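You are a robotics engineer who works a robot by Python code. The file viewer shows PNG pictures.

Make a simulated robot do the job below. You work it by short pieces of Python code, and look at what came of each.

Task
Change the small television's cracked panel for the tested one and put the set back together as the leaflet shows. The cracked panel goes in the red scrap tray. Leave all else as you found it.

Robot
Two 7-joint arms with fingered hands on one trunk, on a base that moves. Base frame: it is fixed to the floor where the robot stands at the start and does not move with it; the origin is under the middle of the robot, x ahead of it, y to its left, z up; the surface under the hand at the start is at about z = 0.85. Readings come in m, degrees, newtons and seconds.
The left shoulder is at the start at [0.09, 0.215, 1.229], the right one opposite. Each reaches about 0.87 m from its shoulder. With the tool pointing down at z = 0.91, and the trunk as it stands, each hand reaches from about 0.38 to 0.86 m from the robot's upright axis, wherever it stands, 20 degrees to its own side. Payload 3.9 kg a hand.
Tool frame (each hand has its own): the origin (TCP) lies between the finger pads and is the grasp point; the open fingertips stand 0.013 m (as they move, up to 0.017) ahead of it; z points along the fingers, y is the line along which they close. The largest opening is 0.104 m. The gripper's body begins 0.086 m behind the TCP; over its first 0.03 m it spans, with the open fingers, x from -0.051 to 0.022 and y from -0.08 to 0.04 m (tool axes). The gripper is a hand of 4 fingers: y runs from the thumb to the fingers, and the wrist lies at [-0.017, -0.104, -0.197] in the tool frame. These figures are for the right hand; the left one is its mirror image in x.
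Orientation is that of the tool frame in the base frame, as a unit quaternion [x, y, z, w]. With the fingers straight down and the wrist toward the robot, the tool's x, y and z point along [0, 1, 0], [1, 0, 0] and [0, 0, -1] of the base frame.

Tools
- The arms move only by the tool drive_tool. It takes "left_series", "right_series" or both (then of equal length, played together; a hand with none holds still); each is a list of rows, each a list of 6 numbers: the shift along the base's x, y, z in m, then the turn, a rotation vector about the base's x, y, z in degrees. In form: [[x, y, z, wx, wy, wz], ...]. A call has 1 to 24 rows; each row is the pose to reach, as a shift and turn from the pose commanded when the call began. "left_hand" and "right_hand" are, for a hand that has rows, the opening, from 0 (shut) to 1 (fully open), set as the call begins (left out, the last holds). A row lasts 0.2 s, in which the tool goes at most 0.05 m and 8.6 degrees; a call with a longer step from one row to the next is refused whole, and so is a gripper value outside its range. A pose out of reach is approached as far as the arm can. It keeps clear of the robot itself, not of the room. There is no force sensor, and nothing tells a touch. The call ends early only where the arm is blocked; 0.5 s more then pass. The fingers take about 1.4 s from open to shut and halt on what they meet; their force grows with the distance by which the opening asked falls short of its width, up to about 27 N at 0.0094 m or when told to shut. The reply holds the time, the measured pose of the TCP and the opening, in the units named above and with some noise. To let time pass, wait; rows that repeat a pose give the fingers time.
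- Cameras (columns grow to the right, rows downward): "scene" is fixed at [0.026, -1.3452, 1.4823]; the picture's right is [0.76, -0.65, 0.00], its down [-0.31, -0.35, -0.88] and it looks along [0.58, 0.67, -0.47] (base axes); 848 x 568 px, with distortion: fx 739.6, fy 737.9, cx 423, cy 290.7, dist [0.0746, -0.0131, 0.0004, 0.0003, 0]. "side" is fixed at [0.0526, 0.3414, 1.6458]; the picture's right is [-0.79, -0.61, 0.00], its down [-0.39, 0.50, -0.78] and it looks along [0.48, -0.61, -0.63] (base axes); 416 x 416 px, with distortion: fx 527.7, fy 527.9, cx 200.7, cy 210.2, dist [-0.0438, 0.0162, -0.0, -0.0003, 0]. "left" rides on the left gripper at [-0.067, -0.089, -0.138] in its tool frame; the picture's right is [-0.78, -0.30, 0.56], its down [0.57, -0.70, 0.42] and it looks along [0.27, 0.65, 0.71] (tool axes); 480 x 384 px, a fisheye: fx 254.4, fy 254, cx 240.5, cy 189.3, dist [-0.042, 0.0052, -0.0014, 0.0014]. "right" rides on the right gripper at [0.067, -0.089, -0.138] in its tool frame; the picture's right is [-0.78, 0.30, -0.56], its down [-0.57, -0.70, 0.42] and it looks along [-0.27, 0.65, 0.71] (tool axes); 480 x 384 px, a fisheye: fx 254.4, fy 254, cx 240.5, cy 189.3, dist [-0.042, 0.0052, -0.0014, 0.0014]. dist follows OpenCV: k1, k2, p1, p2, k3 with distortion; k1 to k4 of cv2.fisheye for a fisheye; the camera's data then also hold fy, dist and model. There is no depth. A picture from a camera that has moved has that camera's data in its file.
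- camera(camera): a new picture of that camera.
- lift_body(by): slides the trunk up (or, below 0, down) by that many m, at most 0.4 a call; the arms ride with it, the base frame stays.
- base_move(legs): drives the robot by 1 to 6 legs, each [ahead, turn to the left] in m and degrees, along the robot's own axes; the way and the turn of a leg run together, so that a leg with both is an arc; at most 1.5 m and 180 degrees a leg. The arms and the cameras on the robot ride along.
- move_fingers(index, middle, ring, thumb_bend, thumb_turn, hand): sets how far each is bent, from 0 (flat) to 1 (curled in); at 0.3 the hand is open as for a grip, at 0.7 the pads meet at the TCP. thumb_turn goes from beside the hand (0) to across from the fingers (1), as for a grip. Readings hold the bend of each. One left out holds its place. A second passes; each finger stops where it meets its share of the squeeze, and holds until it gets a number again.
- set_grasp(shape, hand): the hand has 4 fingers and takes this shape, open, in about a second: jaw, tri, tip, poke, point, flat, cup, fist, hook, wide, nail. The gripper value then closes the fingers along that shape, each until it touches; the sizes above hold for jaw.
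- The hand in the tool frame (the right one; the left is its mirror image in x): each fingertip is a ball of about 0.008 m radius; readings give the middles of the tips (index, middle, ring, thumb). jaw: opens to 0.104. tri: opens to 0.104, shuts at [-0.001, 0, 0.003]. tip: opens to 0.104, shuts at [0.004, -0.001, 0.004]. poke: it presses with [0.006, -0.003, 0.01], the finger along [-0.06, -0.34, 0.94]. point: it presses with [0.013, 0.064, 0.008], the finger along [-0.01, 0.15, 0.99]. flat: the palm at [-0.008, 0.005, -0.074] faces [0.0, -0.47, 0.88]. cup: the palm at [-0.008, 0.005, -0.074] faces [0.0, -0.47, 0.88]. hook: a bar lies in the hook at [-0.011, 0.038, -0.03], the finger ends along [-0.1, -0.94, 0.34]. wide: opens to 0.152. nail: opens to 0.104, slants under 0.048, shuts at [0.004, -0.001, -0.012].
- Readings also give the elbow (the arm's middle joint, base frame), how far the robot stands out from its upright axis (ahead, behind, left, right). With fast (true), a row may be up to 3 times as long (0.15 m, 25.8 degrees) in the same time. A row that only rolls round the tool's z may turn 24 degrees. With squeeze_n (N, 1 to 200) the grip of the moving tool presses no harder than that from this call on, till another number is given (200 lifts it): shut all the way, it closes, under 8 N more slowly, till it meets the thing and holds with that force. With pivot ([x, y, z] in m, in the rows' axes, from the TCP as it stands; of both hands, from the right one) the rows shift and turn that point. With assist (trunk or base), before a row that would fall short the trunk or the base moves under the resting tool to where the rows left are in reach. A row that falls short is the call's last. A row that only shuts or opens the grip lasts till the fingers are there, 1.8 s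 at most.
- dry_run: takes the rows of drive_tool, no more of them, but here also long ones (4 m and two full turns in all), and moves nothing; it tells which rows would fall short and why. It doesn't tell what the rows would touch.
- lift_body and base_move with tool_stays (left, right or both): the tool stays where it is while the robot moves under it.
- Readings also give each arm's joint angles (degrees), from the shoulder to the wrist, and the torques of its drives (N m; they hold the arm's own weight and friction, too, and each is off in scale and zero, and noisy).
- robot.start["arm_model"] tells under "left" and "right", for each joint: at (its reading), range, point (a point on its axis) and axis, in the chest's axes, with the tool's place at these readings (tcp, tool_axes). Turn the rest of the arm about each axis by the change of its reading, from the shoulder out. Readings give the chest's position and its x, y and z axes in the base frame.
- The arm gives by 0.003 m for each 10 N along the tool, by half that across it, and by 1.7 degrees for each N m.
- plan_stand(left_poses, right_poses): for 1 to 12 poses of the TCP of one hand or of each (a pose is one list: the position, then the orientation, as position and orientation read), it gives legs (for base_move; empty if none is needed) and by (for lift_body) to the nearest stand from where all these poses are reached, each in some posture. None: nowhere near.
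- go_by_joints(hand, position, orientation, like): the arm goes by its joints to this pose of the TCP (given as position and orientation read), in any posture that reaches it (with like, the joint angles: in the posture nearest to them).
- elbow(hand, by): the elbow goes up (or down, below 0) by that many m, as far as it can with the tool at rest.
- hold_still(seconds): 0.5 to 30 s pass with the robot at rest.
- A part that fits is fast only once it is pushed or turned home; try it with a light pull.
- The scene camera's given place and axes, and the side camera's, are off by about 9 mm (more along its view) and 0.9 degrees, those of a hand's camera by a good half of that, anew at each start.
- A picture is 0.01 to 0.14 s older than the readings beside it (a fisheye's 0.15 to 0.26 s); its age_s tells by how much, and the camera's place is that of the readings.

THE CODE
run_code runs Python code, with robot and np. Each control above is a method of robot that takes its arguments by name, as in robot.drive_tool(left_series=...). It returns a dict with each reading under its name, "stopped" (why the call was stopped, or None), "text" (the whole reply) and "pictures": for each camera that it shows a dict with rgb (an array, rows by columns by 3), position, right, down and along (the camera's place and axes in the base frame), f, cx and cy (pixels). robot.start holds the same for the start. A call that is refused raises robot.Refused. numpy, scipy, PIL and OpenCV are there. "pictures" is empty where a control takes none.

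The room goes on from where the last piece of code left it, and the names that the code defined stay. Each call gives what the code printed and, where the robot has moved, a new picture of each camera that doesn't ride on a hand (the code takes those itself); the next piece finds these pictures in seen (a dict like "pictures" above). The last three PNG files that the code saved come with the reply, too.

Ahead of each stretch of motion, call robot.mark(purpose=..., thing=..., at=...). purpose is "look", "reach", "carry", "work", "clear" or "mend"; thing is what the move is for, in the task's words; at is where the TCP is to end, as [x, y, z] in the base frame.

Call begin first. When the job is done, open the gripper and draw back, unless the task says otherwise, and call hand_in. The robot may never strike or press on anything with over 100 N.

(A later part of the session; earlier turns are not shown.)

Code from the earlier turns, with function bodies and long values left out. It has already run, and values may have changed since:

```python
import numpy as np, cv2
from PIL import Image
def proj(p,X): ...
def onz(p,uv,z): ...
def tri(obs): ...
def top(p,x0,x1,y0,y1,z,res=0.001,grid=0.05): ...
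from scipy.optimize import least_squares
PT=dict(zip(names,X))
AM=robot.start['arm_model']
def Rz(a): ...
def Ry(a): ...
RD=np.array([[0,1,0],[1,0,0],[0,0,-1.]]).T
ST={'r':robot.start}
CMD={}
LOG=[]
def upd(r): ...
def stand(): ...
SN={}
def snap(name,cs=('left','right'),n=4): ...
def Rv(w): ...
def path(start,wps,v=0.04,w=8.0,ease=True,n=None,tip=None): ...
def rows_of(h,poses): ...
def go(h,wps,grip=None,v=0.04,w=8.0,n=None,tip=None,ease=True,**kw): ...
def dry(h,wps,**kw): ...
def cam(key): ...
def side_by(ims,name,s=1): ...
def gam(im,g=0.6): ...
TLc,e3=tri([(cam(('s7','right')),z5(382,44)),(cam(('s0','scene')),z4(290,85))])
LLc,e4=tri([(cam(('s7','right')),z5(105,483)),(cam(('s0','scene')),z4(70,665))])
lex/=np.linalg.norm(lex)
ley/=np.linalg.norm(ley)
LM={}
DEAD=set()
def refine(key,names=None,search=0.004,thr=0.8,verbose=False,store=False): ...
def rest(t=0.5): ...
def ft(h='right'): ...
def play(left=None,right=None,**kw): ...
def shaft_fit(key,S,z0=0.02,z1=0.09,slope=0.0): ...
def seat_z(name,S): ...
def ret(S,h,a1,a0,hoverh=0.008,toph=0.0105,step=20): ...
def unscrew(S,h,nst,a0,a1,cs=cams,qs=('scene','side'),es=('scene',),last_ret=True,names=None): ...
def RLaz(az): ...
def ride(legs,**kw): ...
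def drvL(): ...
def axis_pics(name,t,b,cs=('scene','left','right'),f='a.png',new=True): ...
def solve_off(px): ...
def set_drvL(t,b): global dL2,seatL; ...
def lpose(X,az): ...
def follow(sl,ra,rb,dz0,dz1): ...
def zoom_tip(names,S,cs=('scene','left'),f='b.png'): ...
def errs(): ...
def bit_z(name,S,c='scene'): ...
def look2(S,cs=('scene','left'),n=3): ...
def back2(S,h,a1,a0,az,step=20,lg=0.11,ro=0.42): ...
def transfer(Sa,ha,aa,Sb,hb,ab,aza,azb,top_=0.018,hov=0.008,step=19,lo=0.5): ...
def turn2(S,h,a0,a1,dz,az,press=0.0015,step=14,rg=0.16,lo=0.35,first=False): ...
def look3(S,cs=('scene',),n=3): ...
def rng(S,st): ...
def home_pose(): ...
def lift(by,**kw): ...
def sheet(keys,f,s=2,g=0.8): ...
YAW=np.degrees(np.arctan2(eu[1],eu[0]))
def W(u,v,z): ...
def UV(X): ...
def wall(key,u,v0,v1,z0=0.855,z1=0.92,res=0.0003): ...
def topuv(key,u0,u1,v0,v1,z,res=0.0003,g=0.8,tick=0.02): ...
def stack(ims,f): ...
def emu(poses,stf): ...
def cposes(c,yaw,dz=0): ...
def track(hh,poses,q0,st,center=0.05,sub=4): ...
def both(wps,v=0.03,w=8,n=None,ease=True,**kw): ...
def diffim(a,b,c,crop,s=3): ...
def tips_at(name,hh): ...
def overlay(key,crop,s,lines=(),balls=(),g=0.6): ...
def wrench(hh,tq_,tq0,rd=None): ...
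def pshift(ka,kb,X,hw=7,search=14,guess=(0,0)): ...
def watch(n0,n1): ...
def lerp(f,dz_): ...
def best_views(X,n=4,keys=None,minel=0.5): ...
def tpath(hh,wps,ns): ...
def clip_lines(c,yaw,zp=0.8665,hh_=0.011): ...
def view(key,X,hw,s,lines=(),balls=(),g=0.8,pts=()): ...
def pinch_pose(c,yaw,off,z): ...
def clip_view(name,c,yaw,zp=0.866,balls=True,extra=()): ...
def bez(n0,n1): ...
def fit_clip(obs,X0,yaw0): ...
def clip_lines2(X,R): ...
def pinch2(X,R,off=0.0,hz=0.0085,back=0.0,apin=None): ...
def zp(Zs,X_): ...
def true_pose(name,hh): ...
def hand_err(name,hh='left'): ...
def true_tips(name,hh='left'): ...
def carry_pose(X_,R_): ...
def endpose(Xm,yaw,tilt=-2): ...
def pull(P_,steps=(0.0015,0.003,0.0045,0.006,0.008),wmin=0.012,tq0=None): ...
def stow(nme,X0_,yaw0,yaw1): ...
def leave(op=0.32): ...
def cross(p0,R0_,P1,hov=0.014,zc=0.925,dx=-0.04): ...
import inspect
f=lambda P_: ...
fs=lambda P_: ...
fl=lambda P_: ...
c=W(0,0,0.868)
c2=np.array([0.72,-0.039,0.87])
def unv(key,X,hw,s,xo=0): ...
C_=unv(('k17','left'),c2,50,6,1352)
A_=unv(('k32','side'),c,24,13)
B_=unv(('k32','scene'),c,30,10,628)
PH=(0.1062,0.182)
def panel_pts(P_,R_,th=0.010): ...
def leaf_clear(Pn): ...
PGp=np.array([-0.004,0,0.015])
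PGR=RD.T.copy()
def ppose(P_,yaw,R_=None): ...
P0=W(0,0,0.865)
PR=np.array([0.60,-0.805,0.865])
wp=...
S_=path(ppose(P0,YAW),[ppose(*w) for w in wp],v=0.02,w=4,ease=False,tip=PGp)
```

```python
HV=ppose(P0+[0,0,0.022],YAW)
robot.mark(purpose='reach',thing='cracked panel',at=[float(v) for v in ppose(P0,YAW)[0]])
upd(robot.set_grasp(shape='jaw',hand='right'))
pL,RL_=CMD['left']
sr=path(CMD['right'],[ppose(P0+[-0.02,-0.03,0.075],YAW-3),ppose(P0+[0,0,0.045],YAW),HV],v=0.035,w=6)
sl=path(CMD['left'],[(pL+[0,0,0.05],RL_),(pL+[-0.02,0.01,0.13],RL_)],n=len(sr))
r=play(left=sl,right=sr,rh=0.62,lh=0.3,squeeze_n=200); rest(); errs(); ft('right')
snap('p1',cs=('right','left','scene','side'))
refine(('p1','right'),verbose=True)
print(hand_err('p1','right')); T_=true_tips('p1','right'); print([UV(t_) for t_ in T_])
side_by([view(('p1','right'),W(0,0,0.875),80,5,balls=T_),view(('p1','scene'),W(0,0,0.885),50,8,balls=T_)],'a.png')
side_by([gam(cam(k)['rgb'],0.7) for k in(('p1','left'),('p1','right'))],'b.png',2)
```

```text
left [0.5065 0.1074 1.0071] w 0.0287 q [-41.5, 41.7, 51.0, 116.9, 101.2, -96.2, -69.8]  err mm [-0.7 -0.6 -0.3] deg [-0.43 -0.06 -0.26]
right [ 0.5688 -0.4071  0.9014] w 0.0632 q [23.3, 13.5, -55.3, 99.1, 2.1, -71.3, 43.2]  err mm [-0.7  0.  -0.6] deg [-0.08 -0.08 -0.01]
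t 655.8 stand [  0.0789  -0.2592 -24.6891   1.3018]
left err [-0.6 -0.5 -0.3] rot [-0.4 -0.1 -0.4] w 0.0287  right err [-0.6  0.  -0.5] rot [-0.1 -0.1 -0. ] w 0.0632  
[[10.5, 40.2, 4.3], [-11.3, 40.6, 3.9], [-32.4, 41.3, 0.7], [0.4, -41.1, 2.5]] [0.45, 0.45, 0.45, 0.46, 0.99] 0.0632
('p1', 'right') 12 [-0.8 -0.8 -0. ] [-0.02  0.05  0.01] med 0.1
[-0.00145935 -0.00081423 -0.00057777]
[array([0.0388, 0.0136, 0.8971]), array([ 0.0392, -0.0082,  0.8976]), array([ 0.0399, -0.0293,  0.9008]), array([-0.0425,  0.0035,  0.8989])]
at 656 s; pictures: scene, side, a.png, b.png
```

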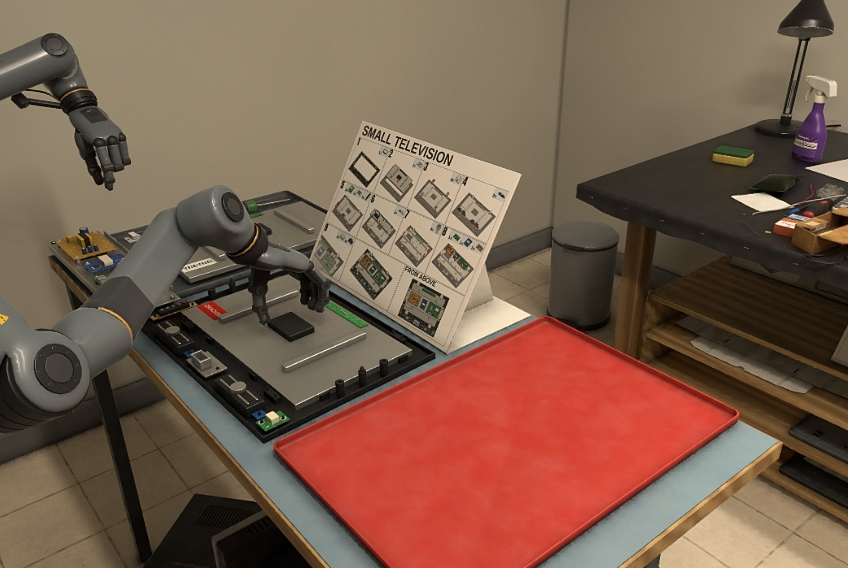

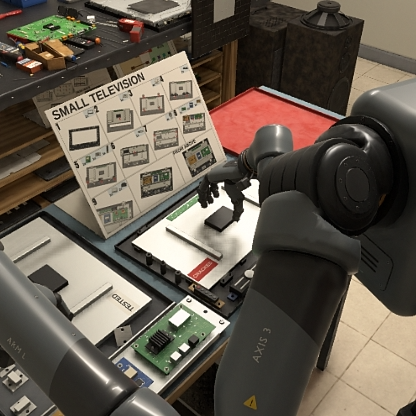

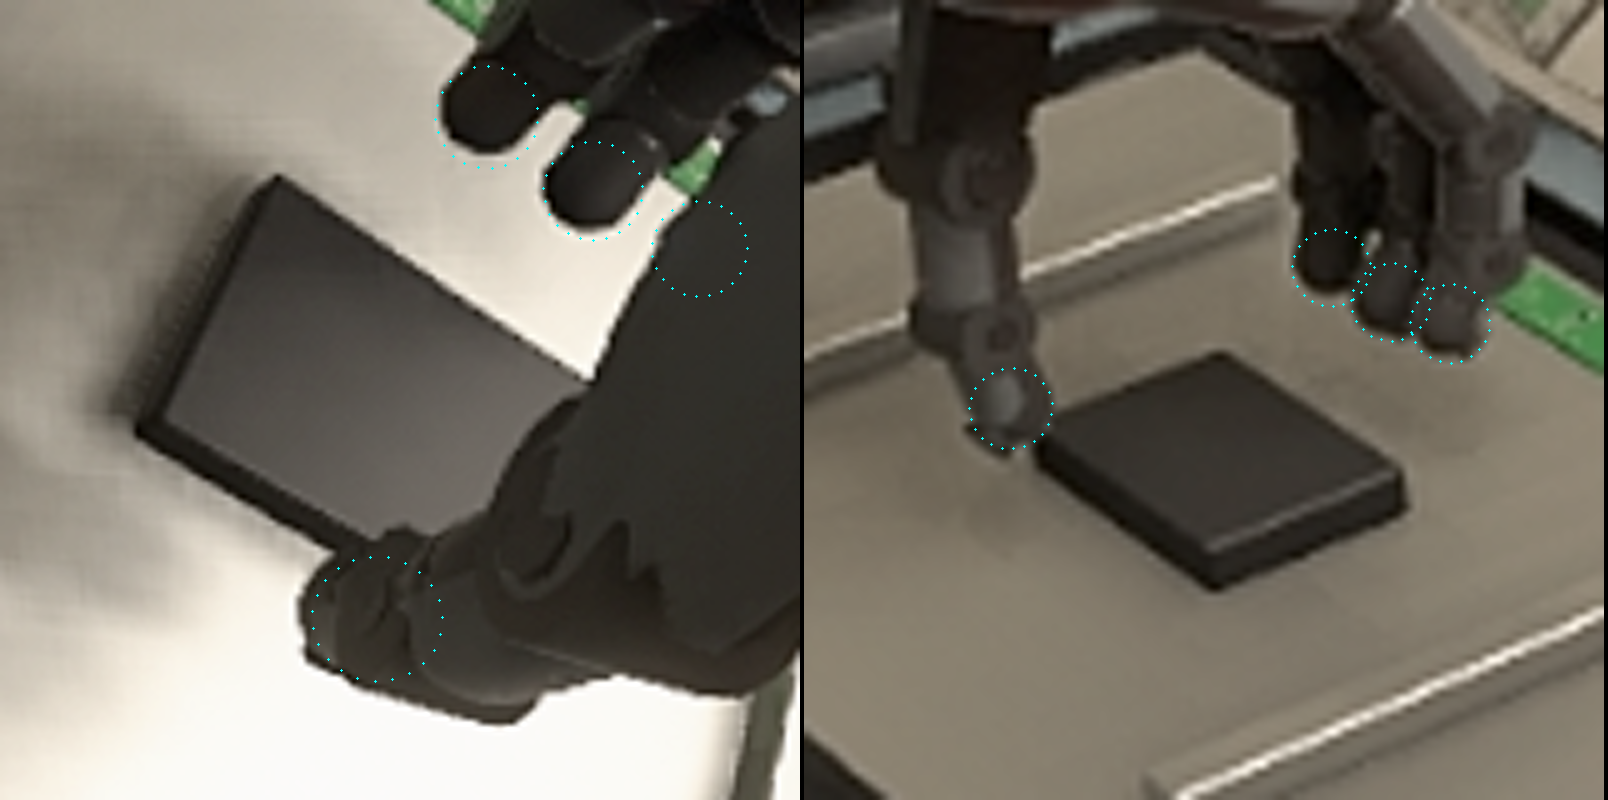

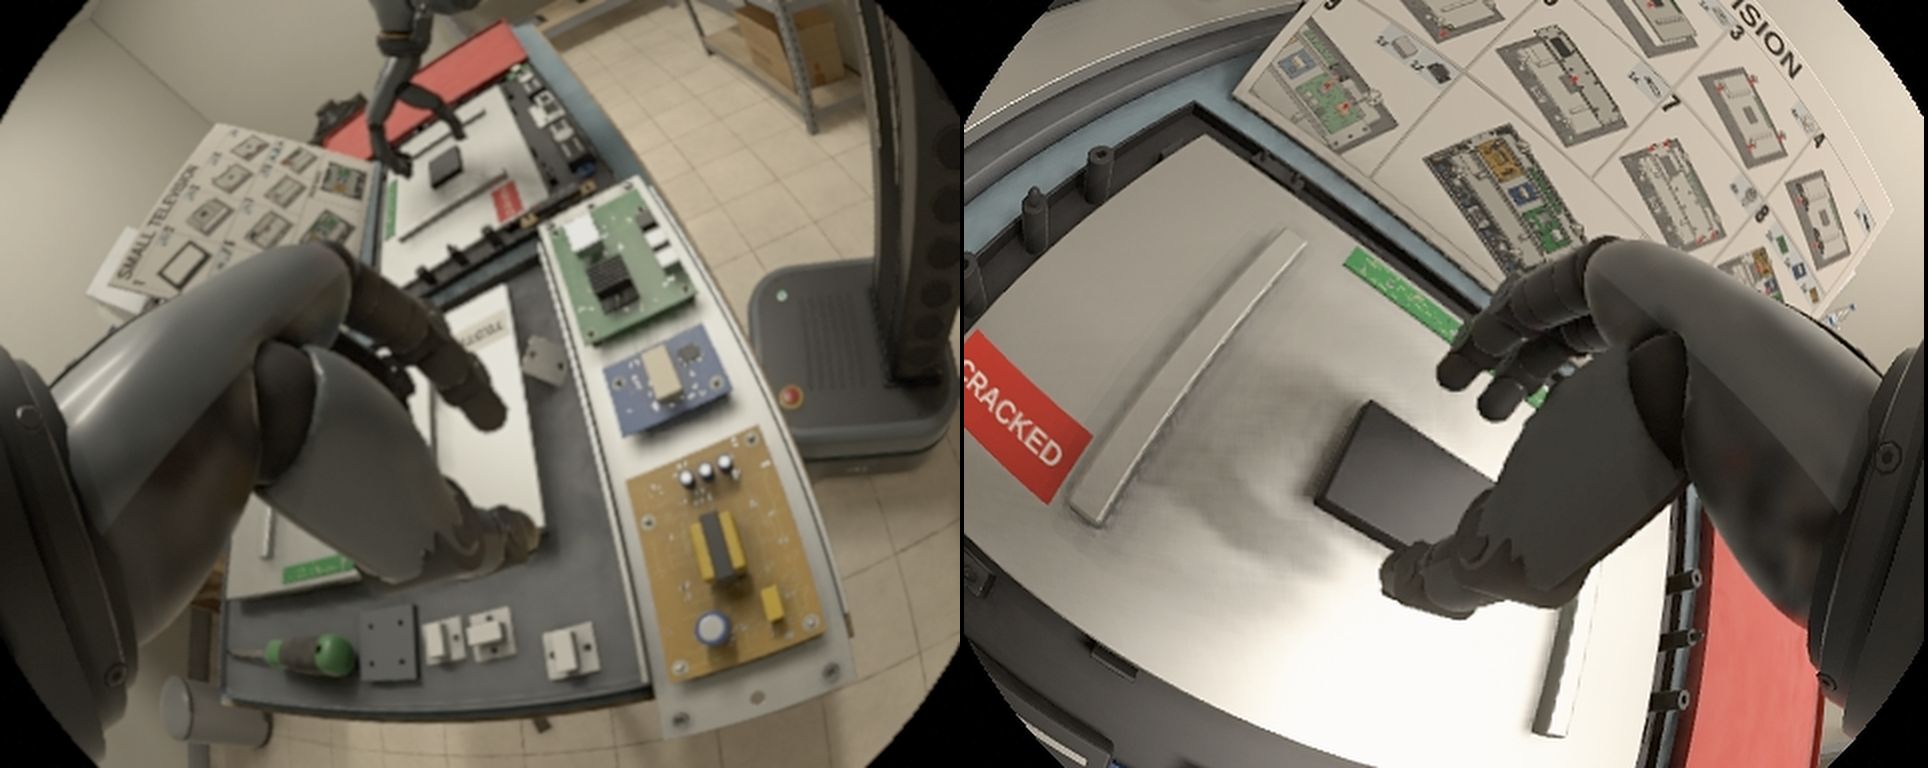

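```python
RT=Ry(0)@RD@Rv([0,2.5,0])
print((RT@np.array([-0.032,0.03,0.0007]))[2],(RT@np.array([0.0105,0.03,0.0043]))[2])
if (RT@np.array([-0.032,0,0]))[2]>0: RT=RD@Rv([0,-2.5,0])
PGR=RT.T.copy(); PGp=RT.T@np.array([0,-0.004,-0.012])
G0=ppose(P0+[0.0012,0.0008,0.0003],YAW)
print(G0[0])
r=play(right=path(CMD['right'],[(G0[0]+[0,0,0.004],G0[1]),G0],n=4,ease=False),rh=0.52,quiet=True); errs(); ft('right')
TQR=np.array(ST['r']['right_joint torques'])
r=play(right=[G0],rh=0.0,quiet=True); rest(); errs(); ft('right')
snap('p2',cs=('right','scene','side'))
refine(('p2','right'),verbose=True); T_=true_tips('p2','right'); print([UV(t_) for t_ in T_]); print(wrench('right',ST['r']['right_joint torques'],TQR))
side_by([view(('p2','right'),W(0,0,0.875),70,6,balls=T_),view(('p2','scene'),W(0,0,0.878),40,10,balls=T_)],'a.png')
```

```text
-0.0020951541507980525 -0.0038379037854659607
[ 0.57069482 -0.40630876  0.8773    ]
left err [-0.7 -0.5 -0.2] rot [-0.4 -0.1 -0.4] w 0.0287  right err [-0.8  0.7  0.9] rot [-0.2 -0.1 -0.2] w 0.0538  
[[10.2, 34.6, 3.6], [-10.3, 35.4, 4.3], [-33.4, 34.9, 1.2], [0.6, -36.8, 2.9]] [0.49, 0.49, 0.49, 0.5, 1.0] 0.0538
left err [-0.5 -0.2 -0.5] rot [-0.4 -0.1 -0.3] w 0.0287  right err [-0.7  0.7  0.5] rot [-0.2 -0.  -0. ] w 0.0403  
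[[8.7, 29.2, 4.3], [-10.6, 29.5, 3.9], [-32.2, 29.6, -0.4], [-0.2, -28.6, 2.6]] [0.54, 0.53, 0.53, 0.59, 1.0] 0.0403
('p2', 'right') 12 [-0.1 -0.3 -0.2] [-0.05  0.06  0.01] med 0.11
[array([0.0294, 0.014 , 0.8737]), array([ 0.0297, -0.0053,  0.8733]), array([ 0.0298, -0.027 ,  0.8767]), array([-0.0284,  0.0051,  0.875 ])]
[ 1.  -1.3 -0.6]
at 659 s; pictures: scene, side, a.png
```

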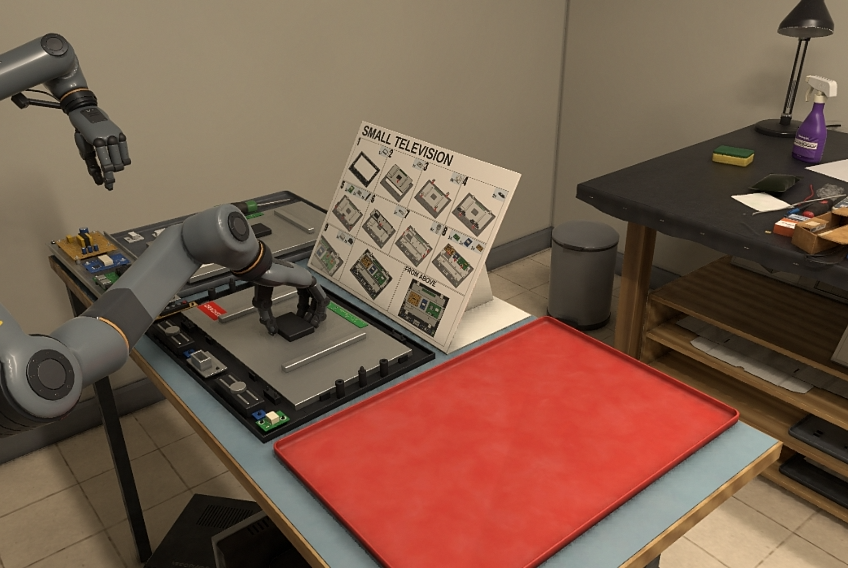

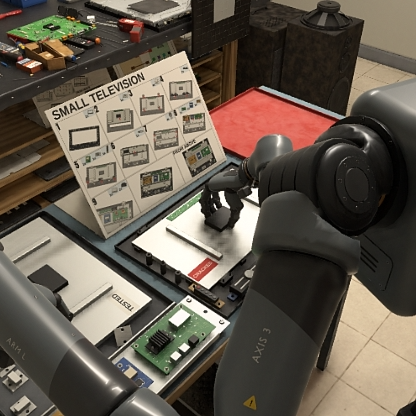

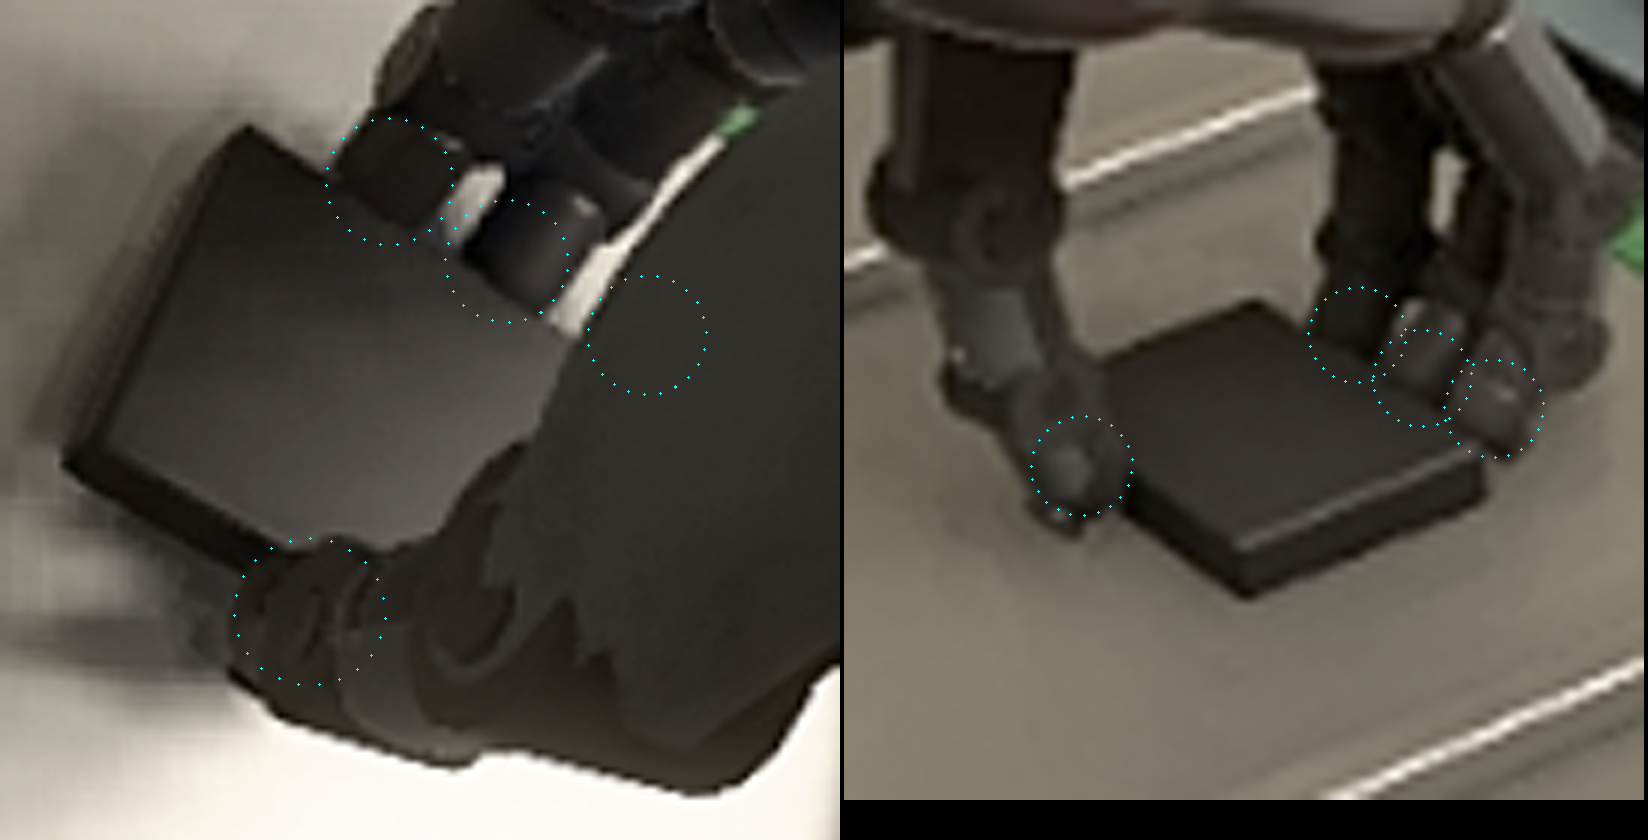

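```python
robot.mark(purpose='carry',thing='cracked panel, to the red tray',at=[float(v) for v in ppose(PR,-93)[0]])
r=play(right=[(G0[0]+[0,0,z],G0[1]) for z in(0.0015,0.004,0.007,0.009)],quiet=True); rest(); errs(); ft('right')
print(wrench('right',ST['r']['right_joint torques'],TQR))
snap('p3',cs=('right','scene','side'))
for k in('scene','side'):
    print(k,[pshift(('p2',k),('p3',k),X,hw=5,search=8) for X in(W(-0.106,-0.182,0.865),W(0.106,-0.182,0.865),W(-0.07,0.15,0.865),W(0.106,0.182,0.865))])
print('hand',[pshift(('p2','right'),('p3','right'),X,hw=8,search=8) for X in(W(-0.023,0.034,0.874),W(0.023,0.034,0.874),W(0.075,0.10,0.874),W(-0.075,0.10,0.874),W(-0.075,-0.10,0.874))])
print(bez('p2','p3'))
side_by([view(('p3','right'),W(0,0,0.882),70,6),view(('p3','scene'),W(0,-0.05,0.878),110,4)],'a.png')
```

```text
left err [-0.4  0.5 -1.8] rot [-0.4 -0.1 -0.4] w 0.0287  right err [-0.6 -0.2 -2.3] rot [-0.2 -0.   0.1] w 0.0391  
[[8.7, 29.2, 4.3], [-10.6, 29.5, 3.9], [-32.2, 29.6, -0.4], [-0.2, -28.6, 2.6]] [0.54, 0.53, 0.53, 0.6, 1.0] 0.0391
[ 1.5 -0.2  5.9]
scene [(array([-0.45, -2.38]), 0.97), (array([-0.17, -2.81]), 0.95), (array([-0.74, -3.21]), 0.94), (array([-0.61, -3.91]), 0.99)]
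side [(array([-0.05, -0.2 ]), 0.99), (array([-0.06, -0.13]), 0.66), (array([ 0.53, -2.5 ]), 0.97), (array([ 0.48, -2.64]), 0.88)]
hand [(array([-0.25,  0.67]), 0.99), (array([-0.14,  0.54]), 1.0), (array([ 0.03, -0.19]), 0.98), (array([0.11, 0.9 ]), 0.99), (array([-1.75,  0.09]), 0.99)]
[[-0.0, 0.0], [0.0, 0.01], [0.16, -2.82]]
at 661 s; pictures: scene, side, a.png
```

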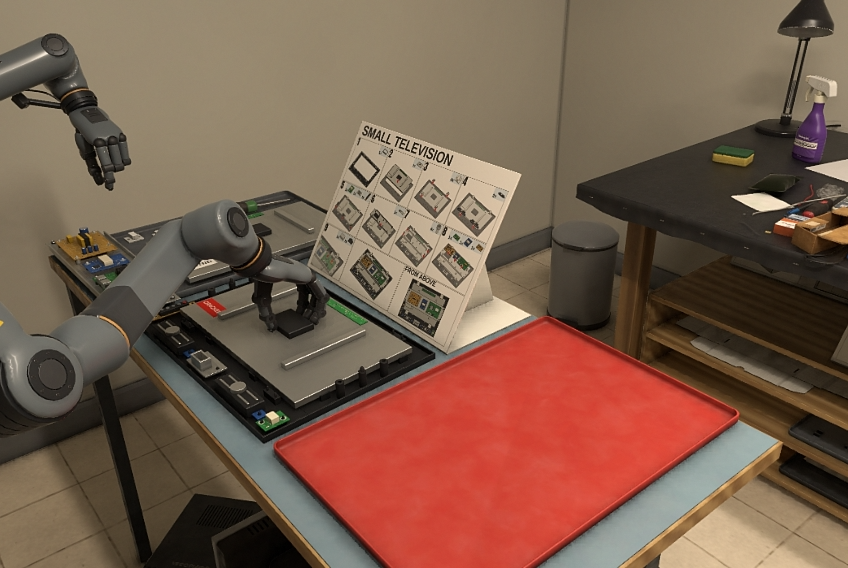

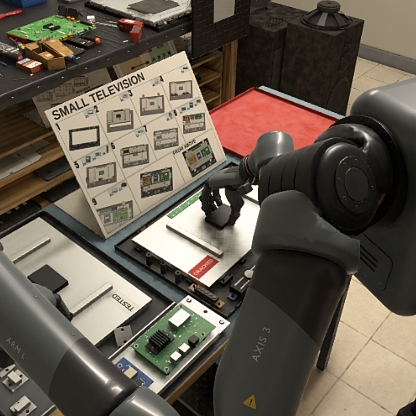

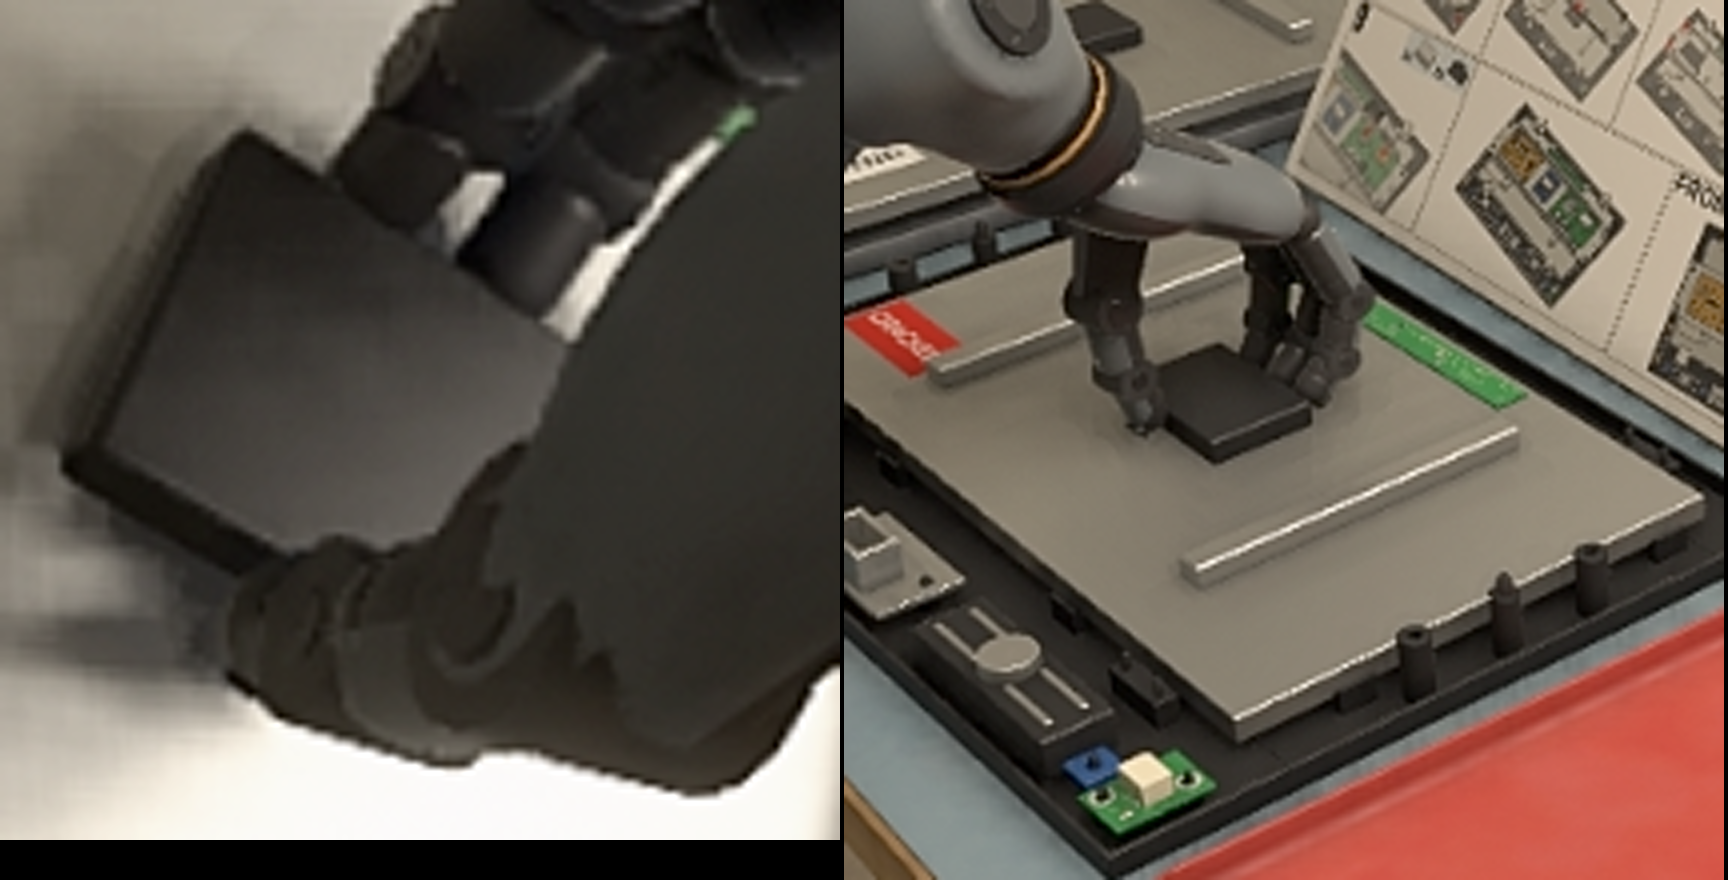

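```python
rest(2.5); errs(); ft('right')
snap('p4',cs=('right','scene','side'))
for k in('scene',):
    print(k,[pshift(('p3',k),('p4',k),X,hw=5,search=8) for X in(W(-0.106,-0.182,0.87),W(0.106,-0.182,0.87),W(-0.07,0.15,0.872),W(0.106,0.182,0.873))])
print('hand',[pshift(('p3','right'),('p4','right'),X,hw=8,search=8) for X in(W(-0.023,0.034,0.881),W(0.023,0.034,0.881),W(0.075,0.10,0.881),W(-0.075,0.10,0.881),W(-0.075,-0.10,0.881))])
```

```text
left err [-0.4  0.5 -1.8] rot [-0.4 -0.1 -0.4] w 0.0287  right err [-0.5 -0.1 -2.3] rot [-0.2 -0.1 -0.1] w 0.0391  
[[8.7, 29.2, 4.3], [-10.6, 29.5, 3.9], [-32.2, 29.6, -0.4], [-0.2, -28.6, 2.6]] [0.54, 0.53, 0.53, 0.6, 1.0] 0.0391
scene [(array([-0.41, -0.73]), 0.98), (array([-0.12, -0.54]), 0.98), (array([0.29, 0.53]), 0.92), (array([-0.05,  0.05]), 1.0)]
hand [(array([-0.05,  0.02]), 0.99), (array([-0.05,  0.11]), 1.0), (array([-0.04,  0.74]), 0.96), (array([-0.07, -0.4 ]), 0.99), (array([0.89, 0.35]), 0.98)]
at 663 s; pictures: scene, side
```

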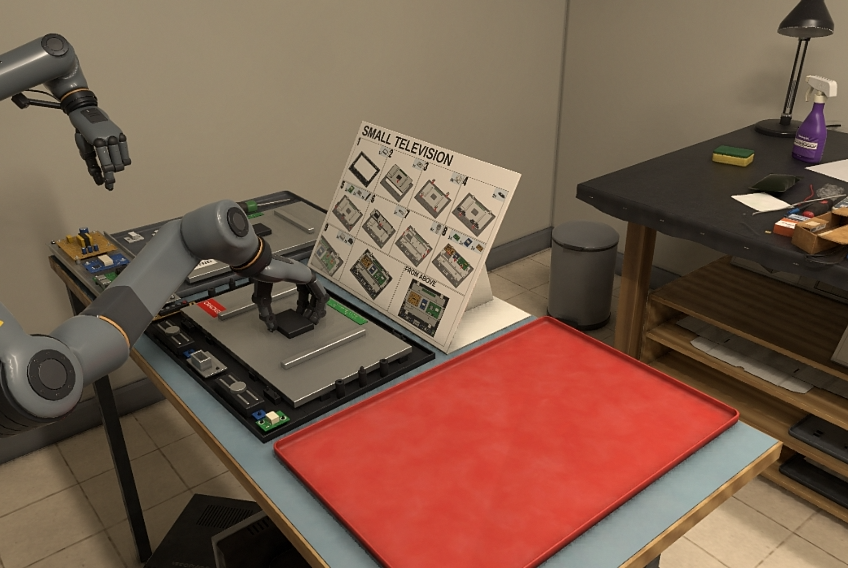

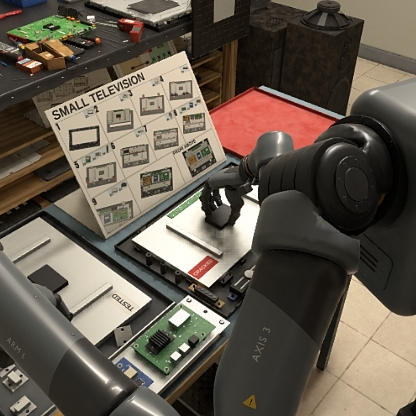

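```python
PF={'bN':(-0.023,0.034,0.009),'bF':(0.023,0.034,0.009),'rLF':(0.075,0.10,0.009),'rLN':(-0.075,0.10,0.009),'rRN':(-0.075,-0.10,0.009),'gs':(0.094,0.074,0.001),'lab':(-0.066,0.116,0)}
def panel_in_hand(k0,k1,Pref,Rref,names=None,search=14):
    a_=cam(k0); X=[];U=[]
    for n in names or PF:
        Xw=Pref+Rref@np.array(PF[n]); u=proj(a_,Xw)[0]
        sv=SN[k1]; pb=dict(a_); 
        ga=a_['rgb'].astype(np.float32); gb=sv['rgb'].astype(np.float32); s=4; hw=8
        def patch(g,c_,r_):
            xs=np.arange(-r_*s,r_*s+1)/s; mx,my=np.meshgrid(c_[0]+xs,c_[1]+xs); return cv2.remap(g,mx.astype(np.float32),my.astype(np.float32),cv2.INTER_CUBIC)
        m=cv2.matchTemplate(patch(gb,u,hw+search),patch(ga,u,hw),cv2.TM_CCOEFF_NORMED); _,mx,_,l=cv2.minMaxLoc(m)
        if mx>0.8: X.append(Xw-Pref); U.append(u+np.array(l)/s-search)
    X=np.array(X);U=np.array(U)
    s=least_squares(lambda x:(proj(a_,Pref+x[:3]*1e-3+X@Rv(x[3:]).T)-U).ravel(),np.zeros(6),loss='soft_l1',f_scale=0.3)
    print(len(X),'shift mm',np.round(Rref.T@s.x[:3],1),'rot',np.round(Rref.T@s.x[3:],2),'rms',round(float(np.sqrt(np.mean(s.fun**2))),2)); return s.x
for n_ in('p3','p4'): panel_in_hand(('p2','right'),(n_,'right'),P0,Rz(YAW))
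PGp=G0[1].T@(P0-G0[0])
r=go('right',[ppose(P0+[0,0,0.028],YAW),ppose(P0+[-0.004,0,0.052],YAW)],v=0.012,quiet=True); rest(); errs(); ft('right')
snap('p5',cs=('right','scene','side'))
panel_in_hand(('p2','right'),('p5','right'),P0,Rz(YAW));
```

```text
7 shift mm [-0.1 -0.  -0.7] rot [ 0.52 -0.32  0.1 ] rms 0.06
7 shift mm [-0.3 -0.2 -0.6] rot [-0.01 -0.28 -0.1 ] rms 0.09
left err [-0.4  0.4 -1.8] rot [-0.4 -0.1 -0.4] w 0.0287  right err [-0.2 -0.6 -0.7] rot [-0.2 -0.1 -0.1] w 0.0391  
[[8.7, 29.2, 4.3], [-10.6, 29.5, 3.9], [-32.2, 29.6, -0.4], [-0.2, -28.6, 2.6]] [0.54, 0.54, 0.53, 0.6, 1.0] 0.0391
6 shift mm [-0.2 -0.1 -0.8] rot [ 0.08 -0.17 -0.13] rms 0.08
at 665 s; pictures: scene, side
```

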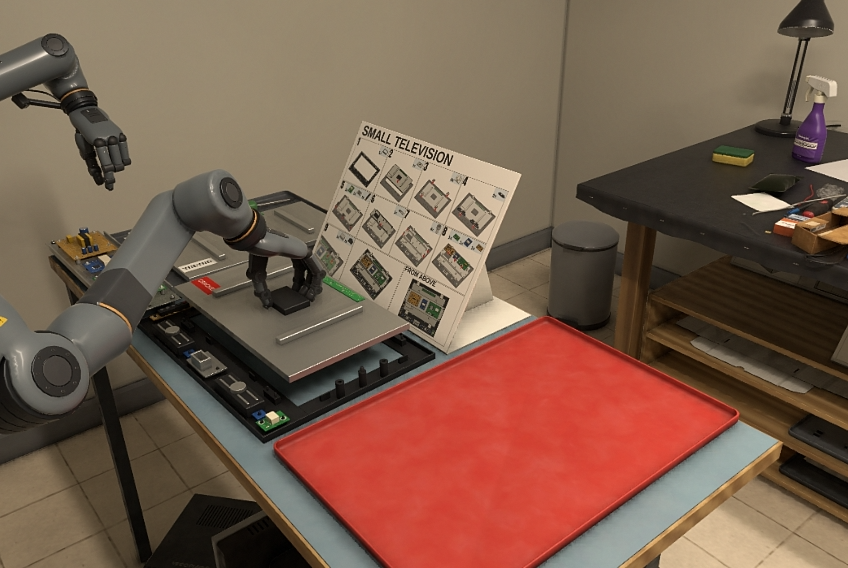

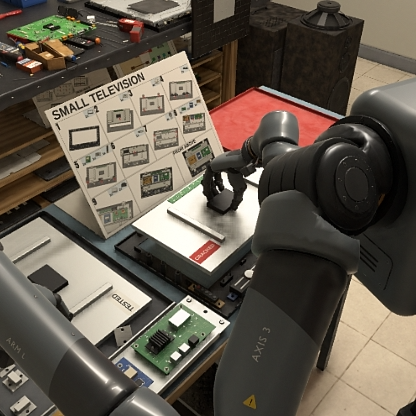

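```python
from scipy.interpolate import PchipInterpolator, CubicSpline
def smooth(wp,n,k=0.25):
    A_=np.array([[*w[0],w[1]] for w in wp],float); d=np.sqrt((np.diff(A_[:,:3],axis=0)**2).sum(1)+(np.radians(np.diff(A_[:,3]))*0.2)**2); s=np.r_[0,np.cumsum(d)]/d.sum()
    f=PchipInterpolator(s,A_,axis=0); t=(np.arange(n)+0.5)/n; v=np.minimum(1,np.minimum(t,1-t)/k); v=np.sin(v*np.pi/2)**1.5; u=np.cumsum(v)/v.sum()
    return [(f(x)[:3],float(f(x)[3])) for x in np.clip(u,0,1)]
wp=[(P0+[-0.004,0,0.052],YAW),((0.525,-0.50,0.925),-8),((0.492,-0.62,0.928),-35),((0.505,-0.735,0.922),-66),((0.565,-0.795,0.903),-88),(PR+[0,0,0.02],-93)]
Sm=smooth(wp,24)
print(min(leaf_clear(panel_pts(p_,Rz(y_))) for p_,y_ in Sm), np.round(np.abs(np.diff([y_ for p_,y_ in Sm])).max(),1))
low=[(round(panel_pts(p_,Rz(y_))[:,1].max(),3),round(p_[2]-0.01,3)) for p_,y_ in Sm]; print(low[-10:])
rr=robot.dry_run(right_series=rows_of('right',[ppose(*w) for w in Sm])); print(rr['text'][:60])
if rr['text'].startswith('every'):
    r=play(right=[ppose(*w) for w in Sm],quiet=True); rest(); errs(); ft('right')
    snap('p6',cs=('right','scene','side'))
    panel_in_hand(('p2','right'),('p6','right'),P0,Rz(YAW)); TQ6=np.array(ST['r']['right_joint torques'])
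    side_by([gam(cam(('p6','right'))['rgb'],0.7)],'a.png',2)
```

```text
0.03273127734657757 6.4
[(np.float64(-0.528), np.float64(0.914)), (np.float64(-0.56), np.float64(0.912)), (np.float64(-0.592), np.float64(0.91)), (np.float64(-0.626), np.float64(0.905)), (np.float64(-0.658), np.float64(0.9)), (np.float64(-0.682), np.float64(0.893)), (np.float64(-0.692), np.float64(0.886)), (np.float64(-0.691), np.float64(0.879)), (np.float64(-0.69), np.float64(0.876)), (np.float64(-0.689), np.float64(0.875))]
every row is in reach
right fingertips at the last pose, as 
left err [-0.3  0.8 -0.2] rot [-0.4 -0.1 -0.4] w 0.0287  right err [-0.9 -0.9 -0.8] rot [0.1 0.1 0. ] w 0.0000  
[[7.3, 7.7, 3.8], [-10.6, 9.5, 4.2], [-30.8, 12.8, -0.2], [-0.3, -6.8, 3.2]] [0.69, 0.69, 0.67, 0.72, 1.0] 0.0
3 shift mm [  0.7   0.1 -21.1] rot [ 1.36 -0.16  0.1 ] rms 0.0
at 671 s; pictures: scene, side, a.png
```

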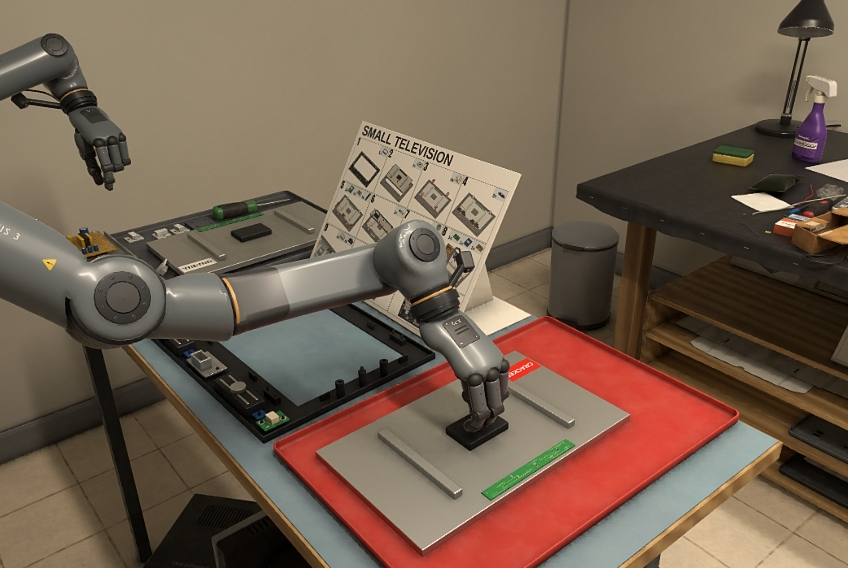

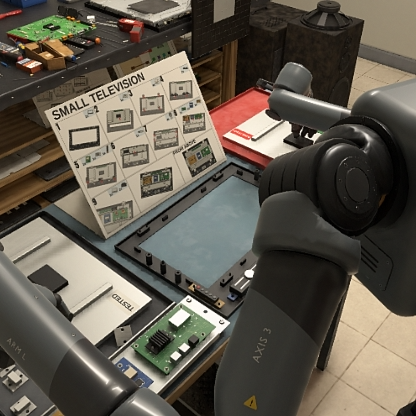

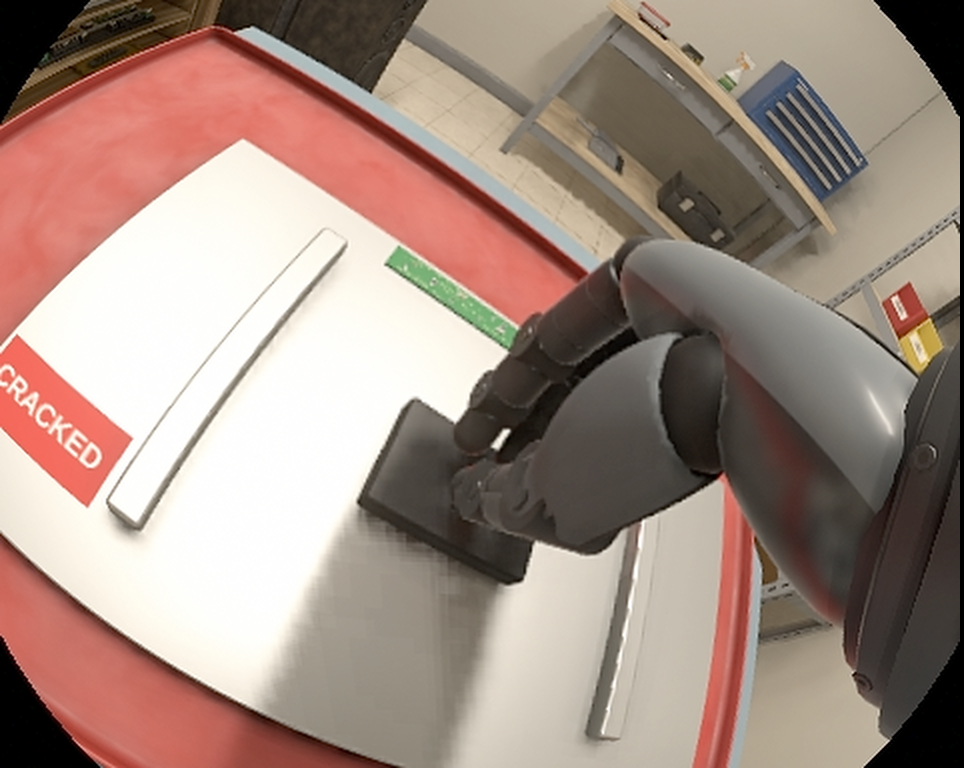

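```python
for l in LOG[-5:]:
    r_=l.get('r',l); print({k:r_[k] for k in r_ if k in('time_s','right_width','right_fingertips','stopped','chest position','right_joint angles')})
print(ST['r']['text'])
side_by([view(('p2','scene'),W(0,0,0.878),22,20,g=0.5),view(('p5','scene'),W(-0.004,0,0.93),22,20,g=0.5)],'a.png')
DEAD=set(DEAD)|{'panel'}
Image.fromarray(np.concatenate([topuv(('p6','side'),-0.13,0.135,-0.225,0.225,0.858,res=0.0005,g=0.5),topuv(('p6','scene'),-0.13,0.135,-0.225,0.225,0.858,res=0.0005,g=0.5)],1)).save('b.png')
```

```text
{'stopped': None, 'time_s': 663.4, 'right_width': 0.0391, 'right_fingertips': [[0.0087, 0.0292, 0.0043], [-0.0106, 0.0295, 0.0039], [-0.0322, 0.0296, -0.0004], [-0.0002, -0.0286, 0.0026]], 'right_joint angles': [21.8, 13.7, -54.9, 97.4, 2.9, -67.2, 43.2], 'chest position': [0.08, -0.2594, 1.2997]}
{'stopped': None, 'time_s': 664.9, 'right_width': 0.0391, 'right_fingertips': [[0.0087, 0.0292, 0.0043], [-0.0106, 0.0295, 0.0039], [-0.0322, 0.0296, -0.0004], [-0.0002, -0.0286, 0.0026]], 'right_joint angles': [22.9, 13.9, -52.8, 103.9, 4.8, -74.3, 41.8], 'chest position': [0.0802, -0.2594, 1.2997]}
{'stopped': None, 'time_s': 665.4, 'right_width': 0.0391, 'right_fingertips': [[0.0087, 0.0292, 0.0043], [-0.0106, 0.0295, 0.0039], [-0.0322, 0.0296, -0.0004], [-0.0002, -0.0286, 0.0026]], 'right_joint angles': [23.0, 13.9, -52.8, 103.8, 4.8, -74.3, 41.8], 'chest position': [0.0801, -0.2594, 1.2997]}
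{'stopped': None, 'time_s': 670.7, 'right_width': 0.0158, 'right_fingertips': [[0.0084, 0.0133, 0.0025], [-0.0112, 0.015, 0.0022], [-0.031, 0.0196, 0.0003], [0.0006, -0.0039, -0.0012]], 'right_joint angles': [43.2, 12.9, -23.5, 48.8, -8.2, -82.6, 93.0], 'chest position': [0.0788, -0.2602, 1.2995]}
{'stopped': None, 'time_s': 671.3, 'right_width': 0.0, 'right_fingertips': [[0.0073, 0.0077, 0.0038], [-0.0106, 0.0095, 0.0042], [-0.0308, 0.0128, -0.0002], [-0.0003, -0.0068, 0.0032]], 'right_joint angles': [43.2, 12.9, -23.5, 48.9, -8.2, -82.6, 93.0], 'chest position': [0.0788, -0.26, 1.2995]}
time_s: 671.3
left_position: [0.5069, 0.1088, 1.0072]
left_orientation: [0.996, 0.088, -0.012, 0.025]
left_width: 0.0287
left_shape: tip
left_bend: [0.58, 0.93, 0.95, 0.59, 1.0]
left_fingertips: [[-0.009, 0.0234, 0.0039], [0.0108, -0.0035, -0.0466], [0.0298, -0.0068, -0.0536], [0.0003, -0.0239, 0.0029]]
left_joint angles: [-41.5, 41.8, 51.1, 116.8, 101.3, -96.2, -69.8]
left_joint torques: [-1.09, 8.86, 7.28, 4.62, 0.21, 0.21, 0.03]
left_elbow: [0.1654, 0.1588, 1.1562]
right_position: [0.6039, -0.8073, 0.8965]
right_orientation: [0.999, -0.026, 0.021, 0.0]
right_width: 0.0
right_shape: jaw
right_bend: [0.69, 0.69, 0.67, 0.72, 1.0]
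right_fingertips: [[0.0073, 0.0077, 0.0038], [-0.0106, 0.0095, 0.0042], [-0.0308, 0.0128, -0.0002], [-0.0003, -0.0068, 0.0032]]
right_joint angles: [43.2, 12.9, -23.5, 48.9, -8.2, -82.6, 93.0]
right_joint torques: [18.48, 3.99, 2.56, 5.9, -1.31, 0.08, 0.07]
right_elbow: [0.2527, -0.6071, 1.1158]
trunk travel left (down, up): [-0.753, 0.187]
robot x, y, heading: [0.0831, -0.2573, -24.6]
stands out: [0.739, 0.237, 0.674, 0.339]
chest position: [0.0788, -0.26, 1.2995]
chest axes: [[0.9086, -0.4176, -0.0002], [0.4176, 0.9086, 0.0], [0.0002, 0.0, 1.0]]
at 671 s; pictures: a.png, b.png
```

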